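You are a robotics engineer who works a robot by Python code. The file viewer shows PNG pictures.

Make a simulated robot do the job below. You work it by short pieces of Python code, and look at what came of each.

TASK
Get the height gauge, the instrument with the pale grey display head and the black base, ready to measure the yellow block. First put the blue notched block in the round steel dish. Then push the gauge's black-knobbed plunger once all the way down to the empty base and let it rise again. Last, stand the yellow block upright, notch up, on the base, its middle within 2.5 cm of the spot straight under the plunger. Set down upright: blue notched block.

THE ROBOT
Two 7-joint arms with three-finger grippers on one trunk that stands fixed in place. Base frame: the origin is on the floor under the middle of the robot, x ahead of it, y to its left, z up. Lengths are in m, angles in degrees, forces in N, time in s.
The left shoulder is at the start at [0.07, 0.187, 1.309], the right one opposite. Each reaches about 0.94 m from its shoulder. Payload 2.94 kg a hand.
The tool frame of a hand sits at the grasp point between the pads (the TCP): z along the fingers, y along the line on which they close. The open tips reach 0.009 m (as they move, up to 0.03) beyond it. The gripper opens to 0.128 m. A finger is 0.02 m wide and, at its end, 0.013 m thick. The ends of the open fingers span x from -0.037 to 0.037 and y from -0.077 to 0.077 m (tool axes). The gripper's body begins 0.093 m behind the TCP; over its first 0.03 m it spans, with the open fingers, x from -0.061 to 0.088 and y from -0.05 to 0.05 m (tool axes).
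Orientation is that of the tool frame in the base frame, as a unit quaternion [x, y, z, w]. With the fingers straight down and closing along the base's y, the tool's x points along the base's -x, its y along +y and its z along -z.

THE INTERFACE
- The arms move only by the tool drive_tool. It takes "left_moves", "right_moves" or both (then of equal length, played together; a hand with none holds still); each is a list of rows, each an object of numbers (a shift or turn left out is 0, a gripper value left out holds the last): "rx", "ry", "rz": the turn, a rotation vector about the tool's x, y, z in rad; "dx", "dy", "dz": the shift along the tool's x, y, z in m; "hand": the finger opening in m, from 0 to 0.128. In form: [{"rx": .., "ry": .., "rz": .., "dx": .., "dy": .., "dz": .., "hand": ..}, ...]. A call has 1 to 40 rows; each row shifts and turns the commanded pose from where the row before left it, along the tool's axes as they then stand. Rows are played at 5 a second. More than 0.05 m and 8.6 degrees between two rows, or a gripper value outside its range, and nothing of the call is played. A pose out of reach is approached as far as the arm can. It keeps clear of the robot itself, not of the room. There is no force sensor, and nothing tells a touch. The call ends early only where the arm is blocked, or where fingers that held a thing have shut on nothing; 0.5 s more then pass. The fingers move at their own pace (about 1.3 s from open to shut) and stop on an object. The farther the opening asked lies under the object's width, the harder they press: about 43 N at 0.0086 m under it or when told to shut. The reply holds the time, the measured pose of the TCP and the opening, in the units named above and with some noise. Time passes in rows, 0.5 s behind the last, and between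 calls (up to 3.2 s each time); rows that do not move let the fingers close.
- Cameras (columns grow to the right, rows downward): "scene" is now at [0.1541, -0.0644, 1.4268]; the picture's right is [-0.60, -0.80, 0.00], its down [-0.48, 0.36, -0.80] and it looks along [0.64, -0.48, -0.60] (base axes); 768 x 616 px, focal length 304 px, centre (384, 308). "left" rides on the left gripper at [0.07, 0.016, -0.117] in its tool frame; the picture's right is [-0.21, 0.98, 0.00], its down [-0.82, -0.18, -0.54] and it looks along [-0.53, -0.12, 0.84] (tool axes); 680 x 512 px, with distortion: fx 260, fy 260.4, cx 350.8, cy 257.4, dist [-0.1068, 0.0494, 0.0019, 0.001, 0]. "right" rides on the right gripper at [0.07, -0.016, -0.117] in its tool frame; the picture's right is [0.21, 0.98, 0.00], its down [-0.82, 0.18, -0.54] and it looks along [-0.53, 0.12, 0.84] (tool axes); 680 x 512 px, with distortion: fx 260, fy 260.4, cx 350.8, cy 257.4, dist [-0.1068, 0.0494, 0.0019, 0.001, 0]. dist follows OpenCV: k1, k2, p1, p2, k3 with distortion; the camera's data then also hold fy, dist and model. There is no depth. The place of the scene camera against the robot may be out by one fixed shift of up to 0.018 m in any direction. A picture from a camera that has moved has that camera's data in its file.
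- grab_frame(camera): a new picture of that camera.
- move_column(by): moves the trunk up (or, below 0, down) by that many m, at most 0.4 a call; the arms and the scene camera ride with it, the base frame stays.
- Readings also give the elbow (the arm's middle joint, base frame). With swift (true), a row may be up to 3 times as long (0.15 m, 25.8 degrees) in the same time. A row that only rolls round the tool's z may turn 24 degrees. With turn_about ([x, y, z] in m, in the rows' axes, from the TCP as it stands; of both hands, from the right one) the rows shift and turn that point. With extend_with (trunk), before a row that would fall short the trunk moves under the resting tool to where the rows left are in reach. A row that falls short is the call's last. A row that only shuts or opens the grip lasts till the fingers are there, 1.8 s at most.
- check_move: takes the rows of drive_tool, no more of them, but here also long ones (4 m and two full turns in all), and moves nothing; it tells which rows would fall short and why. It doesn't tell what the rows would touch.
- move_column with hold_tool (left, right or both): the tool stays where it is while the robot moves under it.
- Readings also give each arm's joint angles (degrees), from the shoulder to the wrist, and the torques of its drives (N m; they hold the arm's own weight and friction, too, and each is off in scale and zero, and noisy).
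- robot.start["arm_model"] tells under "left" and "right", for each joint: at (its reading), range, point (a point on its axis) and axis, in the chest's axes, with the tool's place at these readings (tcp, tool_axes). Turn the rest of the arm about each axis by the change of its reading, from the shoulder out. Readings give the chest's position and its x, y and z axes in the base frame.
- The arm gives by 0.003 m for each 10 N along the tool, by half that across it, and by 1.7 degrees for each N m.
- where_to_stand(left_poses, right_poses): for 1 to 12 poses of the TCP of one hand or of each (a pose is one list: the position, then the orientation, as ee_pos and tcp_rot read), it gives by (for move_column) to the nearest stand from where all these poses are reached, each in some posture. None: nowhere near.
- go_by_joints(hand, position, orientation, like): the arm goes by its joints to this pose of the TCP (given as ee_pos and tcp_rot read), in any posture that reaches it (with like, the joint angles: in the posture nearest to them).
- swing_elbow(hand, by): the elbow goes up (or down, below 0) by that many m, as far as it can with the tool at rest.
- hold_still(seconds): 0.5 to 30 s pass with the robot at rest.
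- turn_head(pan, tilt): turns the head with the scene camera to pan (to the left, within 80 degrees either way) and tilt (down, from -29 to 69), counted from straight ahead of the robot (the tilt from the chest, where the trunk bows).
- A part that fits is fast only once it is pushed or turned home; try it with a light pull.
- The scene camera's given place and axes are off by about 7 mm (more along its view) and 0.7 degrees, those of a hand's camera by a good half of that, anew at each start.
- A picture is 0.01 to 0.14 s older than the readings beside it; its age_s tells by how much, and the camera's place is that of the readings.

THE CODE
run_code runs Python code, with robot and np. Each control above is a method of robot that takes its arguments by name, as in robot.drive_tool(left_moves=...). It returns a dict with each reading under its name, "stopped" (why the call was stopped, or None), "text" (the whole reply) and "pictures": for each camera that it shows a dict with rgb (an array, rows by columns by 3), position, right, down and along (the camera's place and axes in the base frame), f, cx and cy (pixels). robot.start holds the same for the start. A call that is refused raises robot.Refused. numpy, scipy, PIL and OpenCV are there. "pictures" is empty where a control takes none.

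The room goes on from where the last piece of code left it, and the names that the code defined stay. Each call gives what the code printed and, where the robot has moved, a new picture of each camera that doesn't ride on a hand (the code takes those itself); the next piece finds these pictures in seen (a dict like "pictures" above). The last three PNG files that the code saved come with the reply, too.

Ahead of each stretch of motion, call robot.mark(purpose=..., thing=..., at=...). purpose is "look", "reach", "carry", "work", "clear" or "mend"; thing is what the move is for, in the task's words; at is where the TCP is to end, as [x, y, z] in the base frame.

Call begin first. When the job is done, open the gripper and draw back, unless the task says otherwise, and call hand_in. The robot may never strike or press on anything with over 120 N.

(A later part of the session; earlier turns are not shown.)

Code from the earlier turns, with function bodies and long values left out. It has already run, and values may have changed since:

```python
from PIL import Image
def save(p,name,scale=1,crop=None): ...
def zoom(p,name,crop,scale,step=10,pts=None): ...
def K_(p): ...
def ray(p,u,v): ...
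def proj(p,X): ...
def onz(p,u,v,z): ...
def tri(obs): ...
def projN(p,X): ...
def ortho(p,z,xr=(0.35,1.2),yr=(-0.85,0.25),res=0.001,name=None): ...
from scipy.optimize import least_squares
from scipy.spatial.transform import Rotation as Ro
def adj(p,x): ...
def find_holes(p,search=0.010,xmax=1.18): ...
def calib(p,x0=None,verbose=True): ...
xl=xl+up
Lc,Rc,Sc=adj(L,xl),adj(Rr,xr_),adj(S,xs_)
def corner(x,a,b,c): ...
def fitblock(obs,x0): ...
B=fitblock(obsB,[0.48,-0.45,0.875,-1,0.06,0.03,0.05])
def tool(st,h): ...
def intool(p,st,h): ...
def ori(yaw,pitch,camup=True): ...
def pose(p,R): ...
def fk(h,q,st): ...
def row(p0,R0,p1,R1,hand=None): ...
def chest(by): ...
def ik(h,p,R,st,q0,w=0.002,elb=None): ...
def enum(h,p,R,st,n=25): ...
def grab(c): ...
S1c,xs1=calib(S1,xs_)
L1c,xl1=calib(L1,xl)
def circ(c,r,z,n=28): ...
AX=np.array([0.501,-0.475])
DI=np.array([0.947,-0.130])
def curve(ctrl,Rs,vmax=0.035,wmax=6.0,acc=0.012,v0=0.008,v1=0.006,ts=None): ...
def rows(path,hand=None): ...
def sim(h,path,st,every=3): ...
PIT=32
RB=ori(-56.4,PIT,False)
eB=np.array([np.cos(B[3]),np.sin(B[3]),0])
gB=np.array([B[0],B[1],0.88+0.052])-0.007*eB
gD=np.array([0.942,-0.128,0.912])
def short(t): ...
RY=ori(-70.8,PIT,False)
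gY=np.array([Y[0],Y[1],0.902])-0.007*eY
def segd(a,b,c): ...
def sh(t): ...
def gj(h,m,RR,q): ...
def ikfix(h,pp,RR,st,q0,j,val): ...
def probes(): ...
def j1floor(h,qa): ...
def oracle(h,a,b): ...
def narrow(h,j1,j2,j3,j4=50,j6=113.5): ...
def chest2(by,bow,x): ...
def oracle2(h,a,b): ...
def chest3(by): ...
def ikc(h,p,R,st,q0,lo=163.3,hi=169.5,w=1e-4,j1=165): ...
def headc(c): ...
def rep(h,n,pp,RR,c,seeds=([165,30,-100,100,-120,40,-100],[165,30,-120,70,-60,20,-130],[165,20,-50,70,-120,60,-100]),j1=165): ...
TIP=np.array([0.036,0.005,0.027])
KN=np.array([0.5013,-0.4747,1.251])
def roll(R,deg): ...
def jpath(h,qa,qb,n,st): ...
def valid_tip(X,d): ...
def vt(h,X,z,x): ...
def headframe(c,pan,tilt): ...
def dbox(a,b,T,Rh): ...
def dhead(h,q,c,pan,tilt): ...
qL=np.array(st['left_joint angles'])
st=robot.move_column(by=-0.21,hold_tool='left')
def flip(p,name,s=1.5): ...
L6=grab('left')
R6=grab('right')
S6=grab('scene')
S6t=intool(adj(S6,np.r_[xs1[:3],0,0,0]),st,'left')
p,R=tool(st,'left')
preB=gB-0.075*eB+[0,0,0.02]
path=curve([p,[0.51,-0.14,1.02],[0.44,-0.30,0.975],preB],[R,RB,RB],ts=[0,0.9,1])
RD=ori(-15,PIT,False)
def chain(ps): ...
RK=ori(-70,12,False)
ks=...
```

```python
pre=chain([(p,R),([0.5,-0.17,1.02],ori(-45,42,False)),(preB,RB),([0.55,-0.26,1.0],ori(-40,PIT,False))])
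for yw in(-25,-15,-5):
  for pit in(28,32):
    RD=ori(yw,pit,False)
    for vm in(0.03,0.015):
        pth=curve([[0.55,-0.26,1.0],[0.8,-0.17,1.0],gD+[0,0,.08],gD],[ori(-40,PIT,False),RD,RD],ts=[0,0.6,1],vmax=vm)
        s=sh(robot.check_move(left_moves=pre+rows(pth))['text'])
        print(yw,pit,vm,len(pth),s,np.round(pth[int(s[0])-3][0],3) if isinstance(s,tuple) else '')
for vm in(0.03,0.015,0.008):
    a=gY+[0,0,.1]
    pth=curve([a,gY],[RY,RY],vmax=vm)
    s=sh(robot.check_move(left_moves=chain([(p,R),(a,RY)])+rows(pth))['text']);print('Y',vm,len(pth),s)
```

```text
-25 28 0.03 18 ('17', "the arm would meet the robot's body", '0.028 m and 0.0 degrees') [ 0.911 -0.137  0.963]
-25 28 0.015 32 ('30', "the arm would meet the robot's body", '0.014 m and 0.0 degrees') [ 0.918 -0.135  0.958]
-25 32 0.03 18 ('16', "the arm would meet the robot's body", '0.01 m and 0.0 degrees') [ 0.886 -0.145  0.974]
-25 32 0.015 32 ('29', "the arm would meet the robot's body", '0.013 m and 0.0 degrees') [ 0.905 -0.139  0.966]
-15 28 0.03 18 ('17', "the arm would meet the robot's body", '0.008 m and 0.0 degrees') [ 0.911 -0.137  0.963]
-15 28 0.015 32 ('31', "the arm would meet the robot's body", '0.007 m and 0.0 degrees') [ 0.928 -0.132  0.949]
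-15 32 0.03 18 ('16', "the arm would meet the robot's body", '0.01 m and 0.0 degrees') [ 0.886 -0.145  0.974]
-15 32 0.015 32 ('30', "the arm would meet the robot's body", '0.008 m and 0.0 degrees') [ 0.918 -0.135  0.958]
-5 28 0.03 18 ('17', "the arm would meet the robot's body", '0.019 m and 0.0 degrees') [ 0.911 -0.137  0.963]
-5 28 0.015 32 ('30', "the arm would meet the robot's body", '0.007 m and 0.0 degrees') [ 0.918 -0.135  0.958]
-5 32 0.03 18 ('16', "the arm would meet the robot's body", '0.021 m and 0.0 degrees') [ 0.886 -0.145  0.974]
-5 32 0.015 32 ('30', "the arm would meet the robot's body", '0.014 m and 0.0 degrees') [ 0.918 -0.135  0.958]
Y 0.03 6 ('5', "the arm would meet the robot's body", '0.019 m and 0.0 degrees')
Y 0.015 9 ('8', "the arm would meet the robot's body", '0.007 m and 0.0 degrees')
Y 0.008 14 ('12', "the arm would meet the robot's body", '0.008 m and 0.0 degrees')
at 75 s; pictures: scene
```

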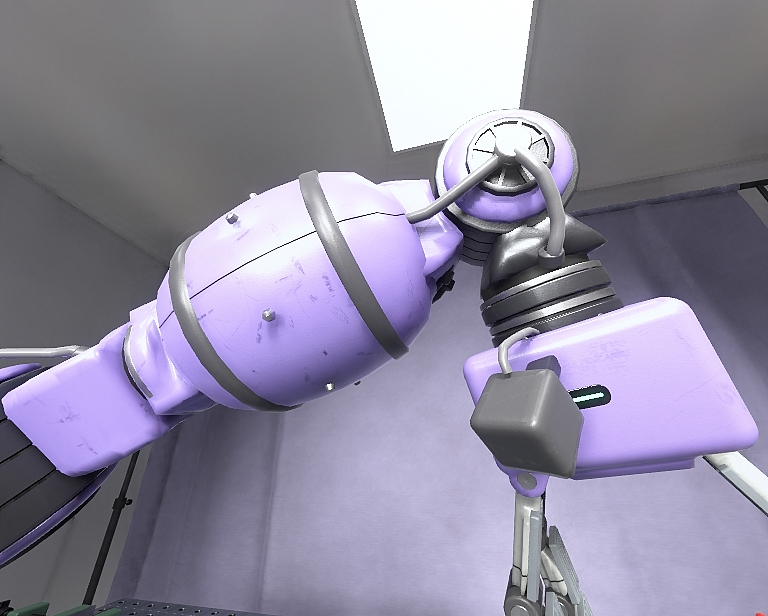

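```python
def go(path,hand=None,extra=[],h='left'):
    global st
    rr=rows(path,hand)+extra
    c=robot.check_move(**{h+'_moves':rr})['text']
    if not c.startswith('every'): print('NOT MOVED',len(rr),c);return False
    st=robot.drive_tool(**{h+'_moves':rr})
    print(len(rr),'rows; stopped:',st['stopped']);print('\n'.join(l for l in st['text'].split('\n') if not l.startswith(('right' if h=='left' else 'left','head','trunk'))))
    return st['stopped'] is None
p,R=tool(st,'left')
path=curve([p,[0.51,-0.14,1.02],[0.44,-0.30,0.975],preB],[R,RB,RB],ts=[0,0.9,1],vmax=0.03)
robot.mark(purpose='reach',thing='blue notched block',at=[float(v) for v in gB])
go(path,0.07)
L7=grab('left');flip(L7,'l.png')
```

```text
14 rows; stopped: None
clock: 78.4
left_ee_pos: [0.4381, -0.3768, 0.9514]
left_tcp_rot: [0.414, 0.771, -0.229, 0.426]
left_grip_width: 0.0702
left_joint angles: [166.7, 24.3, -85.6, 111.7, -121.7, 56.4, -90.7]
left_joint torques: [20.49, 11.1, 10.24, -3.51, -1.29, -0.03, -0.04]
left_elbow: [0.4488, 0.095, 1.1593]
left joints allow a turn about the tool's z of: [80.0, -10.0]
chest position: [0.1123, 0.0, 0.9488]
chest axes: [[0.7387, -0.0001, -0.674], [0.0, 1.0, 0.0], [0.674, 0.0, 0.7387]]
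at 78 s; pictures: scene, l.png
```

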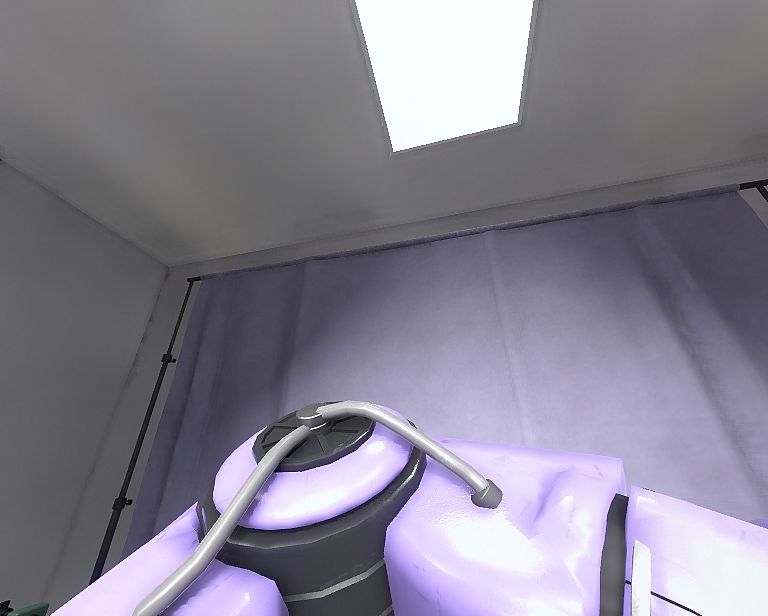

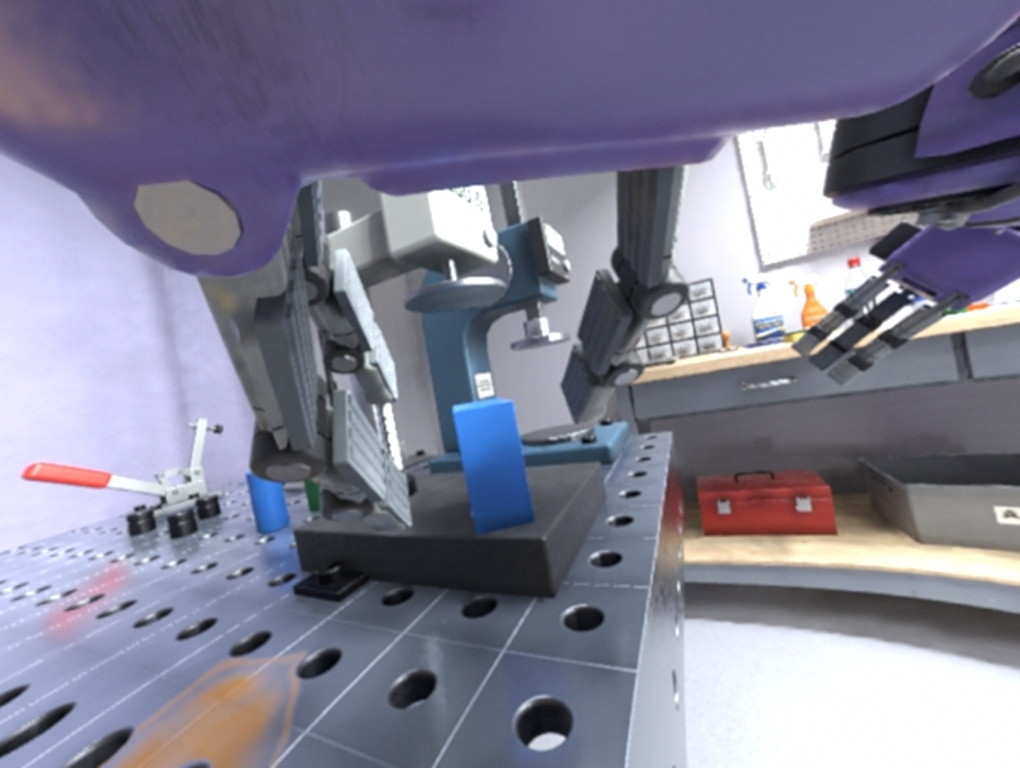

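```python
def fl(p):
    q=dict(p);q['rgb']=np.ascontiguousarray(p['rgb'][::-1,::-1]);q['right']=-p['right'];q['down']=-p['down'];q['cx']=679-p['cx'];q['cy']=511-p['cy'];q['dist']=p['dist']*[1,1,-1,-1,1];return q
F7=fl(L7);p,R=tool(st,'left')
w=st['left_grip_width']/2;zt=0.022
fing=[p+R@[x,w,zt] for x in(.036,.018,-.018,-.036)]+[p+R@[x,-w,zt] for x in(.01,-.01)]
base=[[0.441,-0.41,0.88],[0.441,-0.41,0.85],[0.441,-0.54,0.88],[0.621,-0.41,0.88]]
zoom(F7,'l.png',(185,120,425,410),4,10,[corner(B,a,b,c) for a in(-1,1) for b in(-1,1) for c in(0,1)]+fing+base+circ(AX,.035,1.01,16)+[[0.425,y,.85] for y in(-.3,-.35,-.4,-.45,-.5)]+[[0.475,y,.85] for y in(-.3,-.35,-.4)])
pR,RR0=tool(st,'right')
zoom(F7,'r.png',(515,140,680,270),6,10,[pR+RR0@[x,0,0.028] for x in(.037,.017,.01,-.01,-.017,-.037)]+[pR+RR0@[x,y,-0.093] for x in(-.061,.088) for y in (0.05,0)])
```

```text
at 78 s; pictures: l.png, r.png
```

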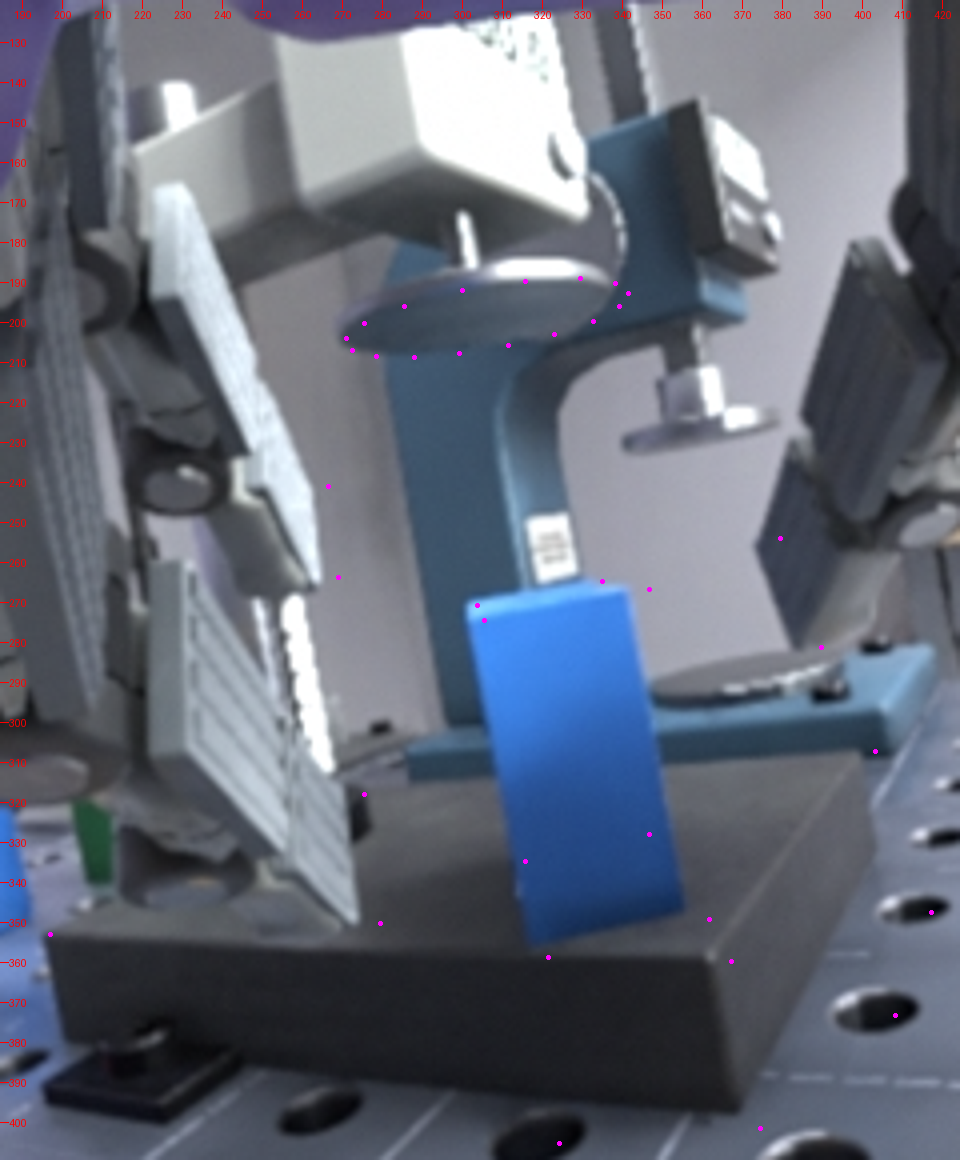

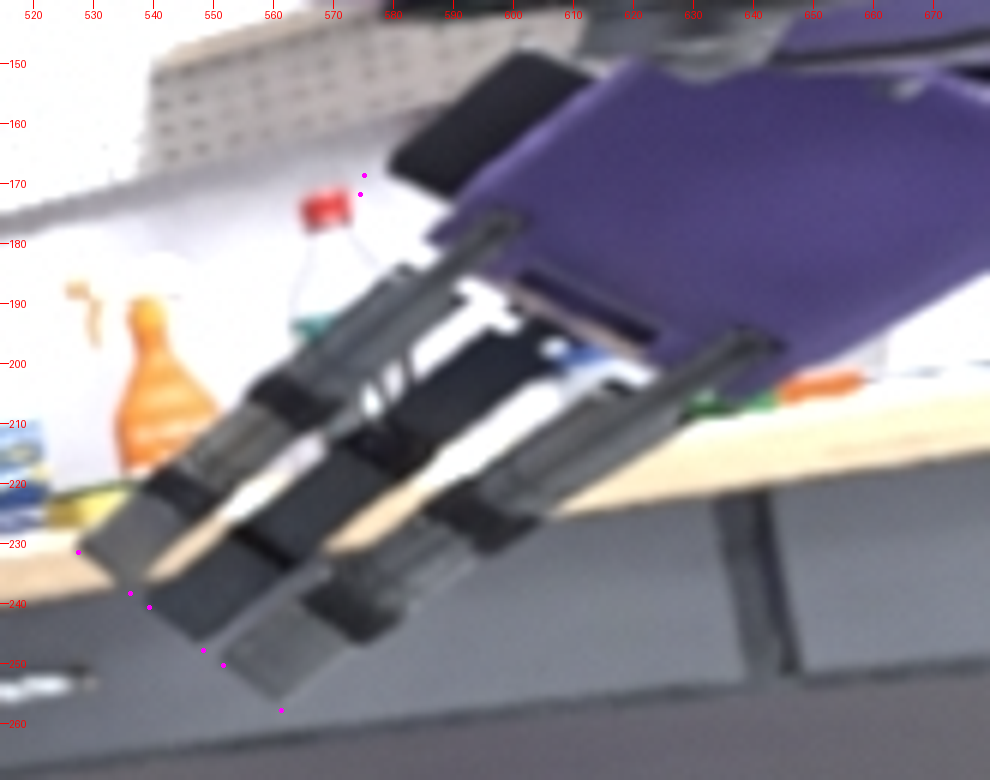

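```python
def fixcam(pic,st,x):
    p,R=tool(st,'left');return adj(pic,np.r_[R@x[:3],R@x[3:]])
rot0=np.diag([-1.,1,-1])@((xl[3:]+xl1[3:])/2)
fuv=np.array([(274,350.5),(270.5,317.5),(264.5,265),(262,241),(383,281.5),(373.5,255)])
def resf(x):
    cam=fixcam(F7,st,np.r_[x[:3],rot0])
    fg=[p+R@[a,w,x[3]] for a in(.0365,.0175,-.0175,-.0365)]+[p+R@[a,-w,x[3]] for a in(.0095,-.0095)]
    return np.r_[(projN(cam,fg)-fuv).ravel(),x[2]/0.003,(x[3]-0.022)/0.003]
f=least_squares(resf,[0,0,0,0.022]);print(f.x,np.round(f.fun,1));CL=np.r_[f.x[:3],rot0]
F7c=fixcam(F7,st,CL)
ob=[((-1,1,1),301,271),((-1,-1,1),341.5,266),((-1,-1,0),355.5,346.5),((-1,1,0),317,355.5)]
f=least_squares(lambda x:np.concatenate([proj(F7c,corner([x[0],x[1],x[2],B[3],.06,.03,.062],*c))-[u,v] for c,u,v in ob]),B[:3]);print('fixed size',f.x,np.round(f.fun,1))
nB=np.array([-eB[1],eB[0],0])
f=least_squares(lambda x:np.concatenate([proj(F7c,corner([B[0]+x[0]*nB[0],B[1]+x[0]*nB[1],x[1],B[3],.06,x[2],x[3]],*c))-[u,v] for c,u,v in ob]),[0,.88,.03,.062]);print('side,z0,W,H',f.x,np.round(f.fun,1))
for u,v in[(403,372),(412.5,346.5),(319,404),(261,397),(369,397.5)]: print(onz(F7c,u,v,0.85))
for u,v in[(362,358.5),(398.5,307.5),(195.5,353)]:
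    o,d=ray(F7c,u,v)
    for X in base:
        t=(np.array(X[:2])-o[:2])@d[:2]/(d[:2]@d[:2])
        if np.linalg.norm((o+t*d-X))<0.012:print('base',o+t*d)
```

```text
[ 0.0016 -0.0026 -0.0009  0.0229] [ 0.1  0.1 -0.3 -0.3 -0.1  0.2 -0.   0.3  0.2 -0.6  0.2  0.4 -0.3  0.3]
fixed size [ 0.4802 -0.4438  0.882 ] [-0.1  1.5 -0.3 -1.2  0.6 -0.2 -0.3 -0.2]
side,z0,W,H [-0.0001  0.8815  0.0297  0.0625] [ 0.2  1.3 -0.6 -1.3  0.4 -0.   0.1 -0.1]
[ 0.4256 -0.4511  0.85  ]
[ 0.4256 -0.5016  0.85  ]
[ 0.4756 -0.4005  0.85  ]
[ 0.5295 -0.3999  0.85  ]
[ 0.4423 -0.4135  0.85  ]
base [ 0.4408 -0.4101  0.8804]
base [ 0.4421 -0.5397  0.8798]
base [ 0.6201 -0.4114  0.8794]
at 78 s; pictures: none, as the robot has not moved
```

```python
gB=np.array([B[0],B[1],0.9315])-0.007*eB
p,R=tool(st,'left')
go(curve([p,gB-0.03*eB+[0,0,0.004],gB],[R,RB],vmax=0.02,acc=0.008,v1=0.004),0.06,[dict(hand=0.02)])
L8=grab('left');flip(L8,'l.png')
```

```text
7 rows; stopped: None
clock: 82.6
left_ee_pos: [0.4751, -0.4386, 0.9328]
left_tcp_rot: [0.413, 0.772, -0.228, 0.425]
left_grip_width: 0.0301
left_joint angles: [165.8, 16.4, -89.9, 97.1, -121.2, 49.6, -95.3]
left_joint torques: [22.66, 12.54, 9.99, -4.34, -1.01, -0.03, -0.13]
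left_elbow: [0.4432, 0.0481, 1.1422]
left joints allow a turn about the tool's z of: [80.0, -10.0]
chest position: [0.1125, -0.001, 0.9471]
chest axes: [[0.7383, 0.0, -0.6744], [0.0, 1.0, 0.0], [0.6744, 0.0, 0.7383]]
at 83 s; pictures: scene, l.png
```

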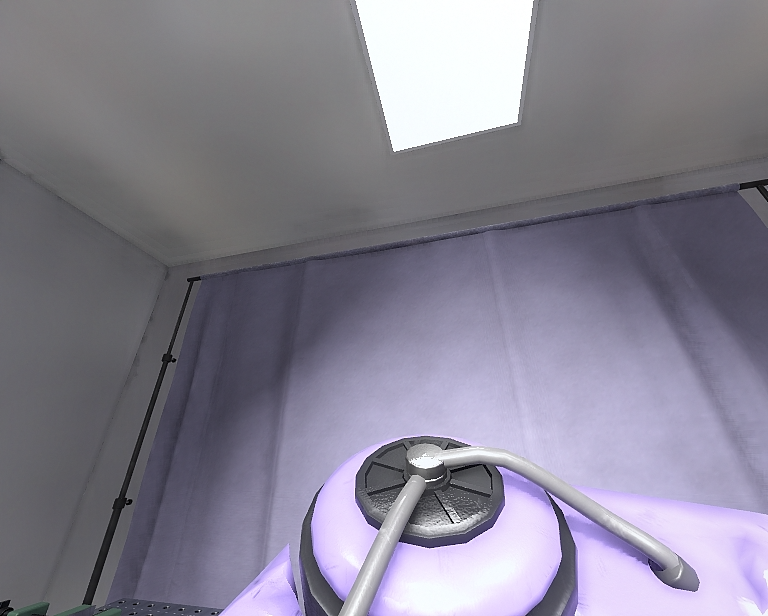

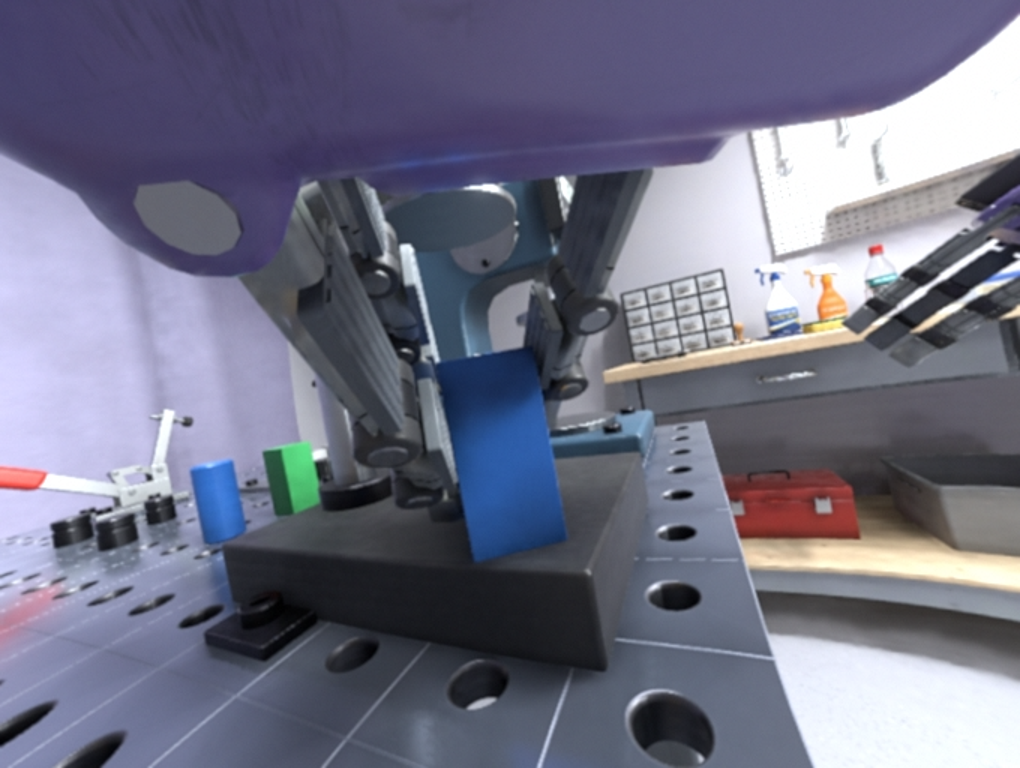

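```python
def boxpts(lo,hi,n=5):
    g=np.stack(np.meshgrid(*[np.linspace(a,b,n) for a,b in zip(lo,hi)]),-1).reshape(-1,3);return g
def handpts(w,block=None):
    P=[boxpts([-.061,-.05,-.15],[.047,.05,-.093],7),boxpts([.05,-.008,-.145],[.09,.035,-.105])]
    zt=0.028 if w<0.04 else 0.024
    for x0,x1,s in((.017,.038,1),(-.038,-.017,1),(-.011,.011,-1)):
        P.append(boxpts([x0,s*w/2,-.005],[x1,s*(w/2+.013),zt]));P.append(boxpts([x0,s*w/2,-.05],[x1,s*(w/2+.022),-.005]));P.append(boxpts([x0,s*0.02,-.093],[x1,s*max(.045,w/2+.022),-.05]))
    if block is not None:P.append(block)
    return np.concatenate(P)
OBS={'head':([.476,-.516,1.033],[.52,-.434,1.097]),'garm':([.52,-.495,1.055],[.615,-.455,1.10]),'disc':([.466,-.51,1.009],[.536,-.44,1.016]),'col':([.575,-.492,.88],[.608,-.458,1.1]),
'base':([.441,-.541,.85],[.622,-.409,.88]),'rod':([.488,-.488,1.09],[.514,-.462,1.251]),'yellow':([.435,-.217,.85],[.485,-.148,.912]),'table':([.4,-.8,.75],[1.25,1,.85]),'pegs':([.73,-.56,.85],[.77,-.46,.92])}
def clear(path,pts,skip=()):
    out={}
    for k,(lo,hi) in OBS.items():
        if k in skip:continue
        ds=[np.linalg.norm(np.maximum(0,np.maximum(np.array(lo)-(p+pts@R.T),(p+pts@R.T)-np.array(hi))),axis=1).min() for p,R in path]
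        out[k]=(round(float(min(ds)),3),int(np.argmin(ds)))
    ds=[]
    for p,R in path:
        X=p+pts@R.T;r=np.hypot(*(X[:,:2]-DI).T);ds.append(np.hypot(r-0.072,X[:,2]-0.891).min())
    out['rim']=(round(float(min(ds)),3),int(np.argmin(ds)))
    return out
pg,Rg=tool(st,'left')
blk=(np.array([corner([*B[:2],.88,B[3],.06,.03,.062],*c) for c in boxpts([-1,-1,0],[1,1,1])])-pg)@Rg
RD=ori(-17,PIT,False);eD=np.array([np.cos(np.radians(-17)),np.sin(np.radians(-17)),0])
gD=np.array([*DI,0.860+0.052])-0.007*eD
hp=handpts(0.03,blk)
print('at dish',clear([(gD,RD)],hp))
for zz in(0.99,1.0,1.01,1.02):
    end=np.array([gD[0],gD[1],zz])-0.01*eD
    path=curve([gB,gB+[0,0,.022],gB-0.07*eB+[0,0,.035],[0.54,-0.28,1.0],[0.75,-0.19,1.02],end],[RB,RB,RD,RD],ts=[0,0.12,0.8,1],vmax=0.035,acc=0.008,v0=0.006)
    print(zz,len(path),sh(robot.check_move(left_moves=rows(path))['text']))
print(clear(path[1:],hp))
```

```text
at dish {'head': (0.407, 0), 'garm': (0.374, 0), 'disc': (0.398, 0), 'col': (0.369, 0), 'base': (0.328, 0), 'rod': (0.445, 0), 'yellow': (0.296, 0), 'table': (0.009, 0), 'pegs': (0.319, 0), 'rim': (0.009, 0)}
0.99 22 ('20', "the arm would meet the robot's body", '0.007 m and 0.0 degrees')
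1.0 22 ('21', "the arm would meet the robot's body", '0.007 m and 0.0 degrees')
1.01 22 ('20', "the arm would meet the robot's body", '0.008 m and 0.0 degrees')
1.02 22 ('21', "the arm would meet the robot's body", '0.008 m and 0.0 degrees')
{'head': (0.039, 1), 'garm': (0.077, 1), 'disc': (0.024, 1), 'col': (0.052, 0), 'base': (0.008, 0), 'rod': (0.089, 0), 'yellow': (0.047, 3), 'table': (0.038, 0), 'pegs': (0.199, 9), 'rim': (0.076, 16)}
at 85 s; pictures: scene
```

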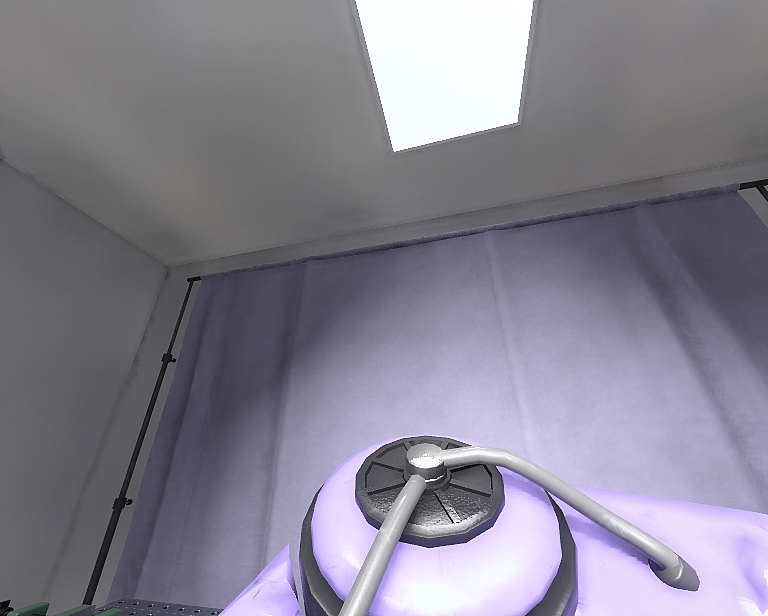

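```python
zz=np.array([1.2833,1.1555,0.9470]);bw=np.array([19.4,31.35,42.4]);xx=np.array([0.0282,0.063,0.1115])
pz=np.polyfit(bw,zz,2)
def chest4(by):
    z=0.947+by;b=max(np.roots(pz-[0,0,z]).real);x=np.polyval(np.polyfit(zz,xx,2),z);a=np.radians(b)
    return {'chest position':[x,0,z],'chest axes':[[np.cos(a),0,-np.sin(a)],[0,1,0],[np.sin(a),0,np.cos(a)]],'bow':b}
def equiv(path,by):
    c=chest4(by);A=np.array(st['chest axes']).T@np.array(c['chest axes'])
    A=Ro.from_matrix(A).as_matrix()
    return [(A@(p-np.array(c['chest position']))+np.array(st['chest position']),A@R) for p,R in path]
lead=[(gB,RB),(preB,RB),(np.array([0.56,-0.27,1.0]),ori(-40,PIT,False))]
for by in(-0.04,-0.06,-0.08,-0.1,-0.12):
    o=[]
    for vm in(0.03,0.02,0.012):
        seg=equiv(curve([gD-0.10*eD+[0,0,.055],gD-0.02*eD+[0,0,.055],gD+[0,0,.045],gD-[0,0,.003]],[RD,RD],vmax=vm,acc=0.008,v1=0.004),by)
        s=sh(robot.check_move(left_moves=chain(lead+seg))['text']);o.append((len(seg)+2,s[0] if isinstance(s,tuple) else 'ok'))
    print(by,round(chest4(by)['bow'],1),o);rep('left','dish',gD,RD,chest4(by))
```

```text
-0.04 44.1 [(10, '8'), (12, 'ok'), (15, '11')]
   dish [ 165.   30. -127.   57.  -86.   31. -124.] 0.0 elb [0.49 0.14 1.09] dHead 0.202 0.292
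-0.06 44.9 [(10, '8'), (12, 'ok'), (15, '12')]
   dish [ 165.   32. -121.   57.  -88.   35. -127.] 0.0 elb [0.49 0.15 1.07] dHead 0.205 0.296
-0.08 45.7 [(10, 'ok'), (12, 'ok'), (15, 'ok')]
   dish [ 165.   34. -115.   56.  -91.   39. -129.] 0.0 elb [0.5  0.16 1.04] dHead 0.206 0.299
-0.1 46.5 [(10, 'ok'), (12, 'ok'), (15, 'ok')]
   dish [ 165.   35. -109.   55.  -93.   43. -131.] 0.0 elb [0.5  0.16 1.02] dHead 0.207 0.301
-0.12 47.3 [(10, 'ok'), (12, 'ok'), (15, 'ok')]
   dish [ 165.   35. -104.   54.  -95.   47. -134.] 0.0 elb [0.51 0.17 1.  ] dHead 0.208 0.301
at 88 s; pictures: scene
```

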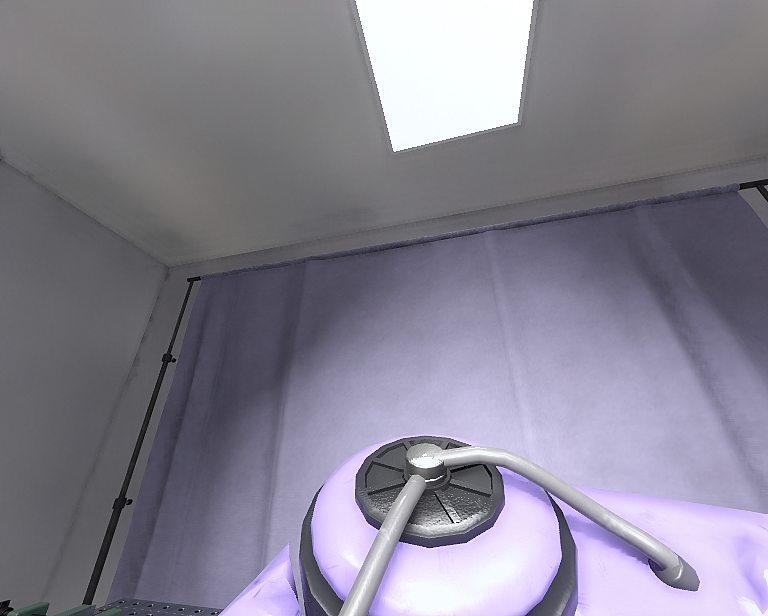

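```python
end=np.array([0.865,-0.145,1.04])
path=curve([gB,gB+[0,0,.022],gB-0.07*eB+[0,0,.035],[0.54,-0.28,1.0],[0.72,-0.2,1.035],end],[RB,RB,RD,RD],ts=[0,0.12,0.9,1],vmax=0.035,acc=0.008,v0=0.006)
print(clear(path[1:],hp))
robot.mark(purpose='carry',thing='blue notched block',at=[float(v) for v in gD])
if go(path):
    st=robot.move_column(by=-0.07);print(st['text'])
L9=grab('left');flip(L9,'l.png')
```

```text
{'head': (0.039, 1), 'garm': (0.077, 1), 'disc': (0.024, 1), 'col': (0.052, 0), 'base': (0.008, 0), 'rod': (0.089, 0), 'yellow': (0.048, 3), 'table': (0.038, 0), 'pegs': (0.203, 8), 'rim': (0.095, 16)}
19 rows; stopped: None
clock: 92.5
left_ee_pos: [0.864, -0.1452, 1.0401]
left_tcp_rot: [0.13, 0.865, -0.072, 0.48]
left_grip_width: 0.0301
left_joint angles: [163.9, 38.6, -102.7, 68.1, -101.2, 50.5, -121.5]
left_joint torques: [31.49, 7.17, 8.35, -4.15, -1.14, -0.65, -0.06]
left_elbow: [0.4753, 0.1887, 1.1484]
left joints allow a turn about the tool's z of: [50.0, -60.0]
chest position: [0.1124, -0.0002, 0.9453]
chest axes: [[0.7376, 0.0001, -0.6752], [0.0, 1.0, 0.0001], [0.6752, 0.0, 0.7376]]
clock: 94.1
left_ee_pos: [0.8616, -0.1449, 0.9717]
left_tcp_rot: [0.13, 0.864, -0.071, 0.481]
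left_grip_width: 0.0301
left_joint angles: [162.0, 41.7, -89.8, 73.6, -110.9, 60.4, -120.7]
left_joint torques: [29.33, 5.7, 9.61, -3.02, -1.1, -0.89, -0.02]
left_elbow: [0.5075, 0.2082, 1.0476]
right_ee_pos: [0.1983, -0.8592, 0.8404]
right_tcp_rot: [0.14, 0.885, -0.07, 0.439]
right_grip_width: 0.0
right_joint angles: [162.5, 107.2, 67.5, 56.9, 129.8, 113.5, 76.9]
right_joint torques: [-5.39, -18.39, -7.16, -2.15, 1.58, 0.28, -0.11]
right_elbow: [0.2296, -0.5417, 0.9537]
trunk travel left (down, up): [-0.082, 0.465]
chest position: [0.1361, -0.0, 0.8713]
chest axes: [[0.6941, -0.0001, -0.7199], [0.0, 1.0, -0.0001], [0.7199, 0.0001, 0.6941]]
head pan, tilt: [13.9, -26.9]
at 94 s; pictures: scene, l.png
```

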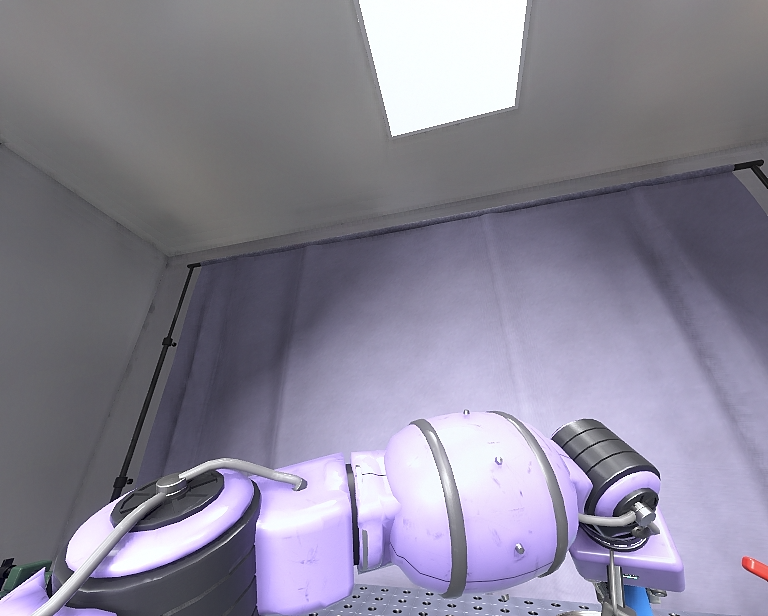

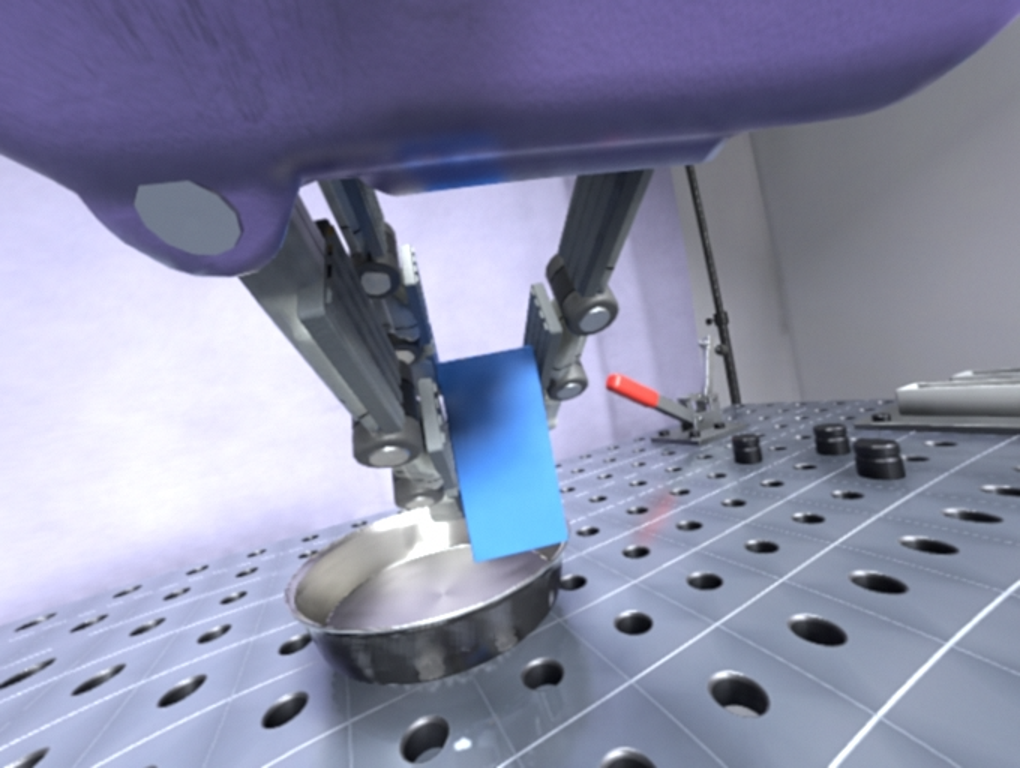

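```python
F9=fixcam(fl(L9),st,CL)
F9c,x9=calib(F9)
zoom(F9,'l.png',(180,320,400,470),5,10,circ(DI,.063,0.860)+circ(DI,.073,0.891)+[[*DI,0.86]]+circ(DI,.066,0.85))
zoom(F9,'r.png',(180,320,400,470),5,10)
```

```text
43 holes; shift [ 0.0003  0.0008 -0.0004] rot deg [-0.0338 -0.2346  0.1041] med res 0.11014500052212384
at 94 s; pictures: l.png, r.png
```

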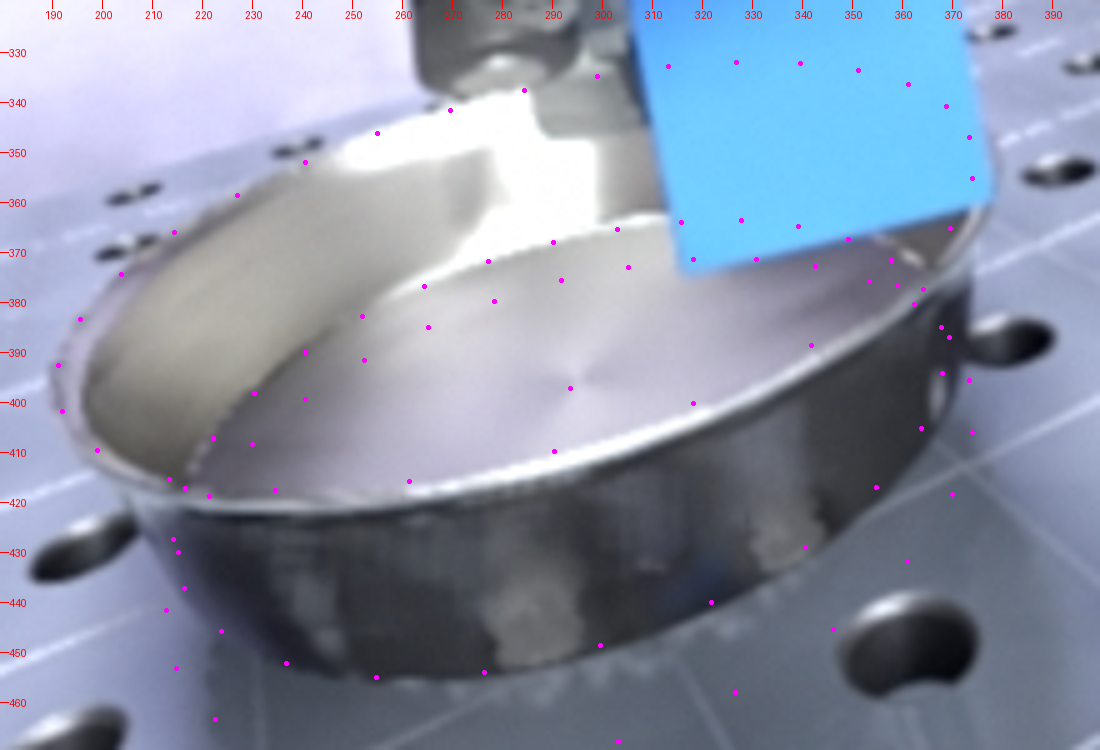

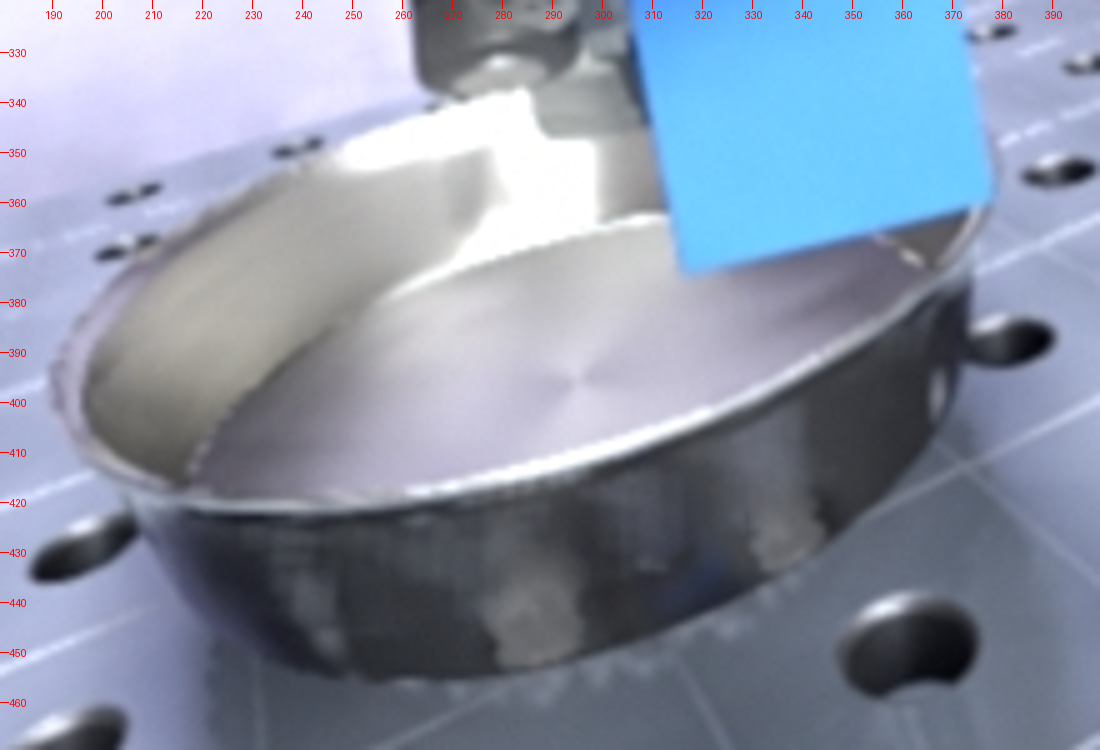

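```python
Xd,e=tri([(Sc,238.3,320.5),(Lc,349,290),(Rc,379,319),(F9c,295,396),(S1c,228,288.7)]);print(Xd,e)
for z in(0.858,0.86,0.862):print(onz(F9c,295,396,z))
gD=np.array([Xd[0],Xd[1],Xd[2]+0.0004+0.0528-0.001])-0.006*eD
st=robot.swing_elbow(hand='left',by=0.03);print(st['left_joint angles'],st['stopped'])
p,R=tool(st,'left')
for vm in(0.02,0.024,0.016,0.028,0.012):
    path=curve([p,[*(gD-0.02*eD)[:2],0.972],gD+[0,0,.045],gD],[R,RD],vmax=vm,acc=0.005,v1=0.002)
    if robot.check_move(left_moves=rows(path))['text'].startswith('every'):break
cl=clear(path,hp);print(vm,gD,cl['rim'])
if cl['rim'][0]>0.005: go(path)
L10=grab('left');flip(L10,'l.png')
```

```text
[ 0.947  -0.1299  0.8611] [array([-0. ,  0.1]), array([-0.,  0.]), array([-0.,  0.]), array([-0.1,  0.4]), array([-0.1, -0.2])]
[ 0.9536 -0.1313  0.858 ]
[ 0.9497 -0.1305  0.86  ]
[ 0.9458 -0.1298  0.862 ]
[167.8, 41.2, -100.3, 73.6, -104.7, 54.6, -118.4] None
0.02 [ 0.9413 -0.1282  0.9133] (0.011, 9)
9 rows; stopped: None
clock: 99.0
left_ee_pos: [0.9428, -0.1274, 0.9161]
left_tcp_rot: [0.129, 0.864, -0.071, 0.481]
left_grip_width: 0.0301
left_joint angles: [165.8, 34.6, -115.4, 58.4, -92.5, 39.0, -126.6]
left_joint torques: [28.07, 5.69, 5.68, -3.51, -0.38, -0.24, -0.09]
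left_elbow: [0.5022, 0.1629, 1.0524]
left joints allow a turn about the tool's z of: [40.0, -210.0]
chest position: [0.1361, -0.0001, 0.8713]
chest axes: [[0.6942, -0.0001, -0.7198], [0.0, 1.0, -0.0001], [0.7198, 0.0, 0.6942]]
at 99 s; pictures: scene, l.png
```

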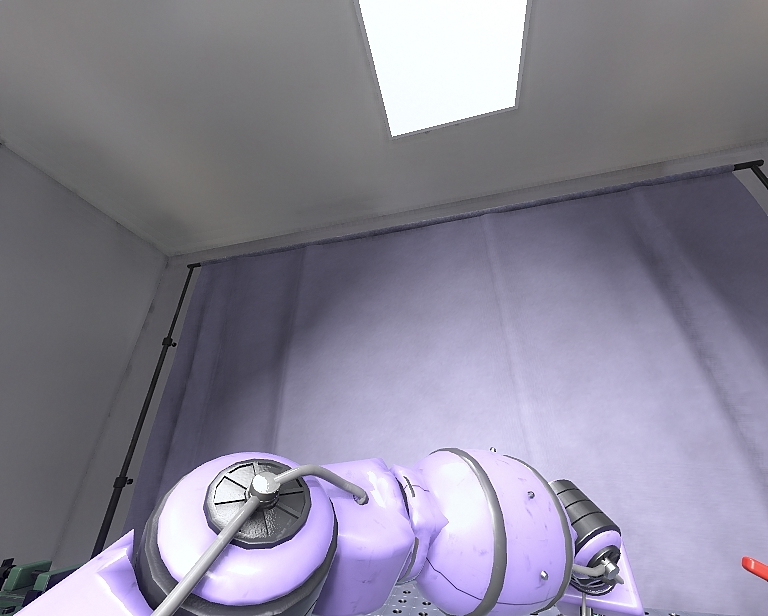

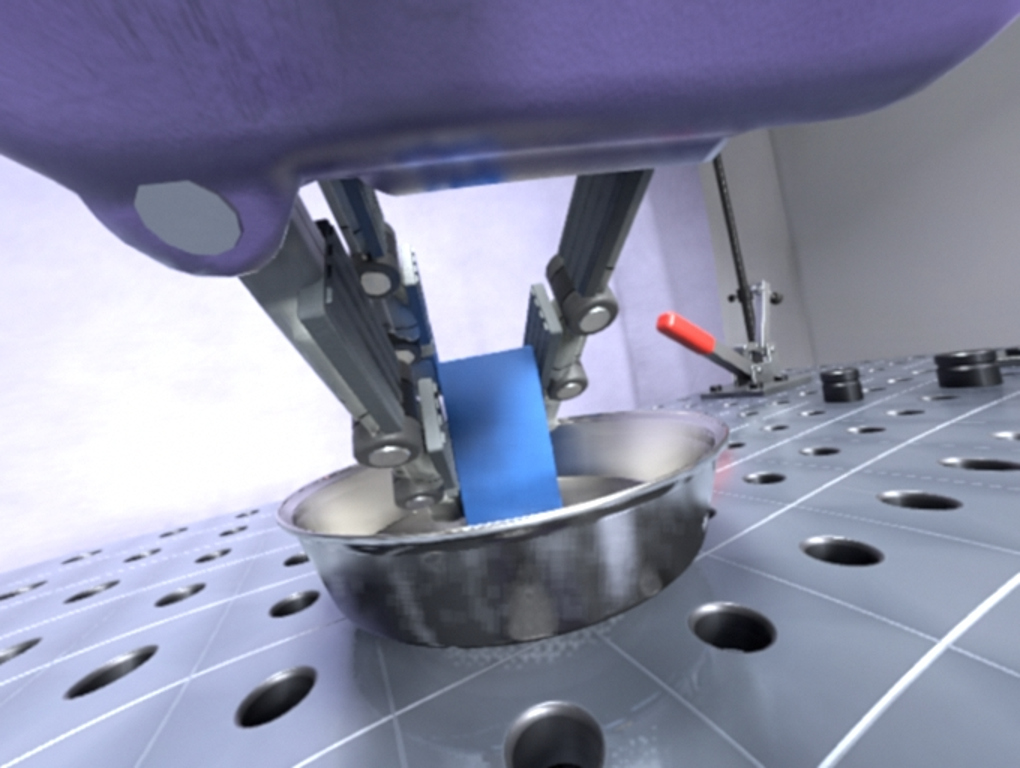

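```python
p,R=tool(st,'left')
def tipoff(pit): return np.array([0.0365,0.005,0.024 if pit>8 else 0.019])
for by in(0,0.03,0.06):
  ch=st if by==0 else chest4(-0.076+by)
  for yw in(-60,-68,-76):
    for pit in(3,10):
        RK=ori(yw,pit,False);top=KN+[0,0,.015]-RK@tipoff(pit);bot=KN-[0,0,.135]-RK@tipoff(pit)
        eK=np.array([np.cos(np.radians(yw)),np.sin(np.radians(yw)),0])
        q,e=ikc('left',top,RK,ch,np.array([168,20,-50,70,-110,50,-140.]),j1=169)
        s=''
        if by==0:
            s=sh(robot.check_move(left_moves=chain([(p,R),(p+[-.06,.02,.08],R),(top-0.1*eK+[.05,0,0],RK),(top,RK),(bot,RK),(top,RK)]))['text'])
        print(by,yw,pit,np.round(q),round(e,2),np.round(dhead('left',q,ch,13.9,-26.9),3),s)
```

```text
0 -60 3 [ 169.   -4.  -18.   56. -146.   68. -150.] 0.0 [0.037 0.082 0.239] ('3', "the arm would meet the robot's body", '0.037 m and 0.0 degrees')
0 -60 10 [ 169.  -12.    0.   54. -157.   77. -161.] 1.74 [0.028 0.049 0.247] ('3', "the arm would meet the robot's body", '0.078 m and 0.0 degrees')
0 -68 3 [ 169.    3.  -28.   57. -128.   60. -152.] 0.0 [0.044 0.113 0.243] ('3', "the arm would meet the robot's body", '0.015 m and 0.0 degrees')
0 -68 10 [ 169.   -9.   -0.   52. -146.   74. -167.] 1.09 [0.032 0.064 0.259] ('3', "the arm would meet the robot's body", '0.055 m and 0.0 degrees')
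0 -76 3 [ 169.    7.  -32.   55. -112.   53. -161.] 0.0 [0.047 0.129 0.255] ('4', "the arm would meet the robot's body", '0.109 m and 0.0 degrees')
0 -76 10 [ 169.   -3.   -8.   48. -128.   68. -171.] 0.89 [0.037 0.09  0.271] ('3', "the arm would meet the robot's body", '0.043 m and 0.0 degrees')
0.03 -60 3 [ 169.    8.  -42.   62. -130.   59. -137.] 0.0 [0.048 0.129 0.22 ] 
0.03 -60 10 [ 169.   -1.  -24.   53. -136.   70. -151.] 0.0 [0.038 0.095 0.247] 
0.03 -68 3 [ 169.   12.  -46.   62. -117.   50. -143.] 0.0 [0.052 0.148 0.227] 
0.03 -68 10 [ 169.    5.  -32.   53. -119.   62. -156.] 0.0 [0.044 0.12  0.253] 
0.03 -76 3 [ 169.   15.  -50.   60. -101.   42. -155.] 0.0 [0.054 0.158 0.242] 
0.03 -76 10 [ 169.    8.  -35.   51. -105.   57. -165.] 0.0 [0.047 0.132 0.266] 
0.06 -60 3 [ 169.   13.  -53.   68. -126.   53. -128.] 0.0 [0.053 0.135 0.201] 
0.06 -60 10 [ 169.    8.  -44.   60. -122.   62. -140.] 0.0 [0.048 0.133 0.225] 
0.06 -68 3 [ 169.   17.  -57.   68. -114.   43. -135.] 0.0 [0.056 0.157 0.21 ] 
0.06 -68 10 [ 169.   13.  -48.   60. -109.   53. -147.] 0.0 [0.052 0.15  0.233] 
0.06 -76 3 [ 169.   20.  -60.   66.  -98.   34. -148.] 0.0 [0.058 0.174 0.227] 
0.06 -76 10 [ 169.   15.  -52.   58.  -94.   47. -160.] 0.0 [0.054 0.159 0.249]
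at 102 s; pictures: scene
```

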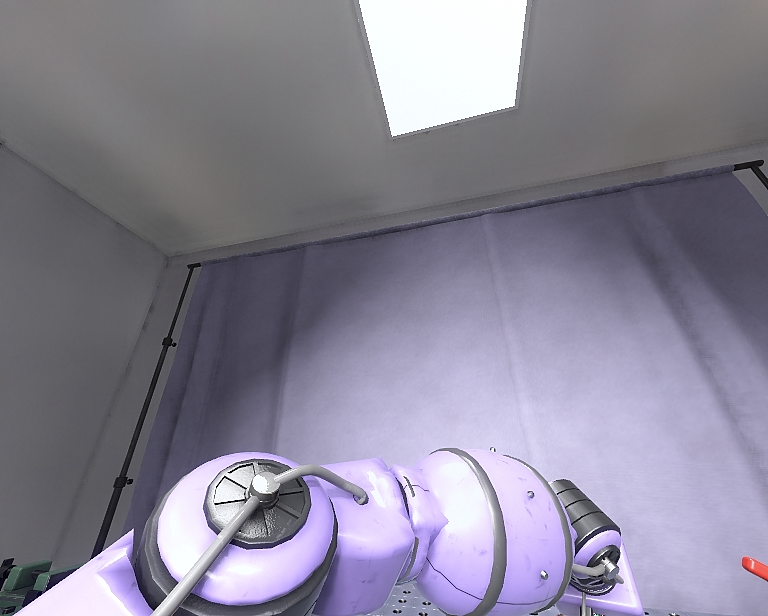

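```python
def chest4(by):
    z=st['chest position'][2]+by;b=np.interp(z,[0.8713,0.9465,1.1555],[46.05,42.43,31.35]);x=np.interp(z,[0.8713,0.9465,1.1555],[0.136,0.112,0.063]);a=np.radians(b)
    return {'chest position':[x,0,z],'chest axes':[[np.cos(a),0,-np.sin(a)],[0,1,0],[np.sin(a),0,np.cos(a)]],'bow':b}
def ev(y): return np.array([np.cos(np.radians(y)),np.sin(np.radians(y)),0])
for by in(0.03,0.04,0.05,0.06):
  o=[]
  for yw in(-64,-72):
    for pit in(4,9):
        RK=ori(yw,pit,False);top=KN+[0,0,.018]-RK@tipoff(pit);bot=KN-[0,0,.135]-RK@tipoff(pit)
        s=sh(robot.check_move(left_moves=chain([(p,R),(p+[-.06,.02,.08],R)]+equiv([(top-0.06*ev(yw)+[.05,0,0],RK),(top,RK),(bot,RK),(top,RK)],by)))['text']);o.append((yw,pit,s[0] if isinstance(s,tuple) else 'ok'))
  for vm in(0.025,0.018,0.012):
    seg=curve([gY+[0,0,.1],gY],[RY,RY],vmax=vm,acc=0.006,v1=0.003)+[(gY+[0,0,.05],RY),(np.array([0.497,-0.462,0.945]),RY),(np.array([0.497,-0.462,0.93]),RY)]
    s=sh(robot.check_move(left_moves=chain([(p,R),(p+[-.06,.02,.08],R)]+equiv(seg,by)))['text']);o.append(('Y',len(seg)+1,s[0] if isinstance(s,tuple) else 'ok'))
  print(by,o)
```

```text
0.03 [(-64, 4, '4'), (-64, 9, '3'), (-72, 4, '4'), (-72, 9, '4'), ('Y', 12, 'ok'), ('Y', 13, 'ok'), ('Y', 15, 'ok')]
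0.04 [(-64, 4, '4'), (-64, 9, '4'), (-72, 4, 'ok'), (-72, 9, '4'), ('Y', 12, 'ok'), ('Y', 13, 'ok'), ('Y', 15, 'ok')]
0.05 [(-64, 4, 'ok'), (-64, 9, 'ok'), (-72, 4, 'ok'), (-72, 9, 'ok'), ('Y', 12, 'ok'), ('Y', 13, 'ok'), ('Y', 15, 'ok')]
0.06 [(-64, 4, 'ok'), (-64, 9, 'ok'), (-72, 4, 'ok'), (-72, 9, 'ok'), ('Y', 12, 'ok'), ('Y', 13, 'ok'), ('Y', 15, 'ok')]
at 104 s; pictures: scene
```

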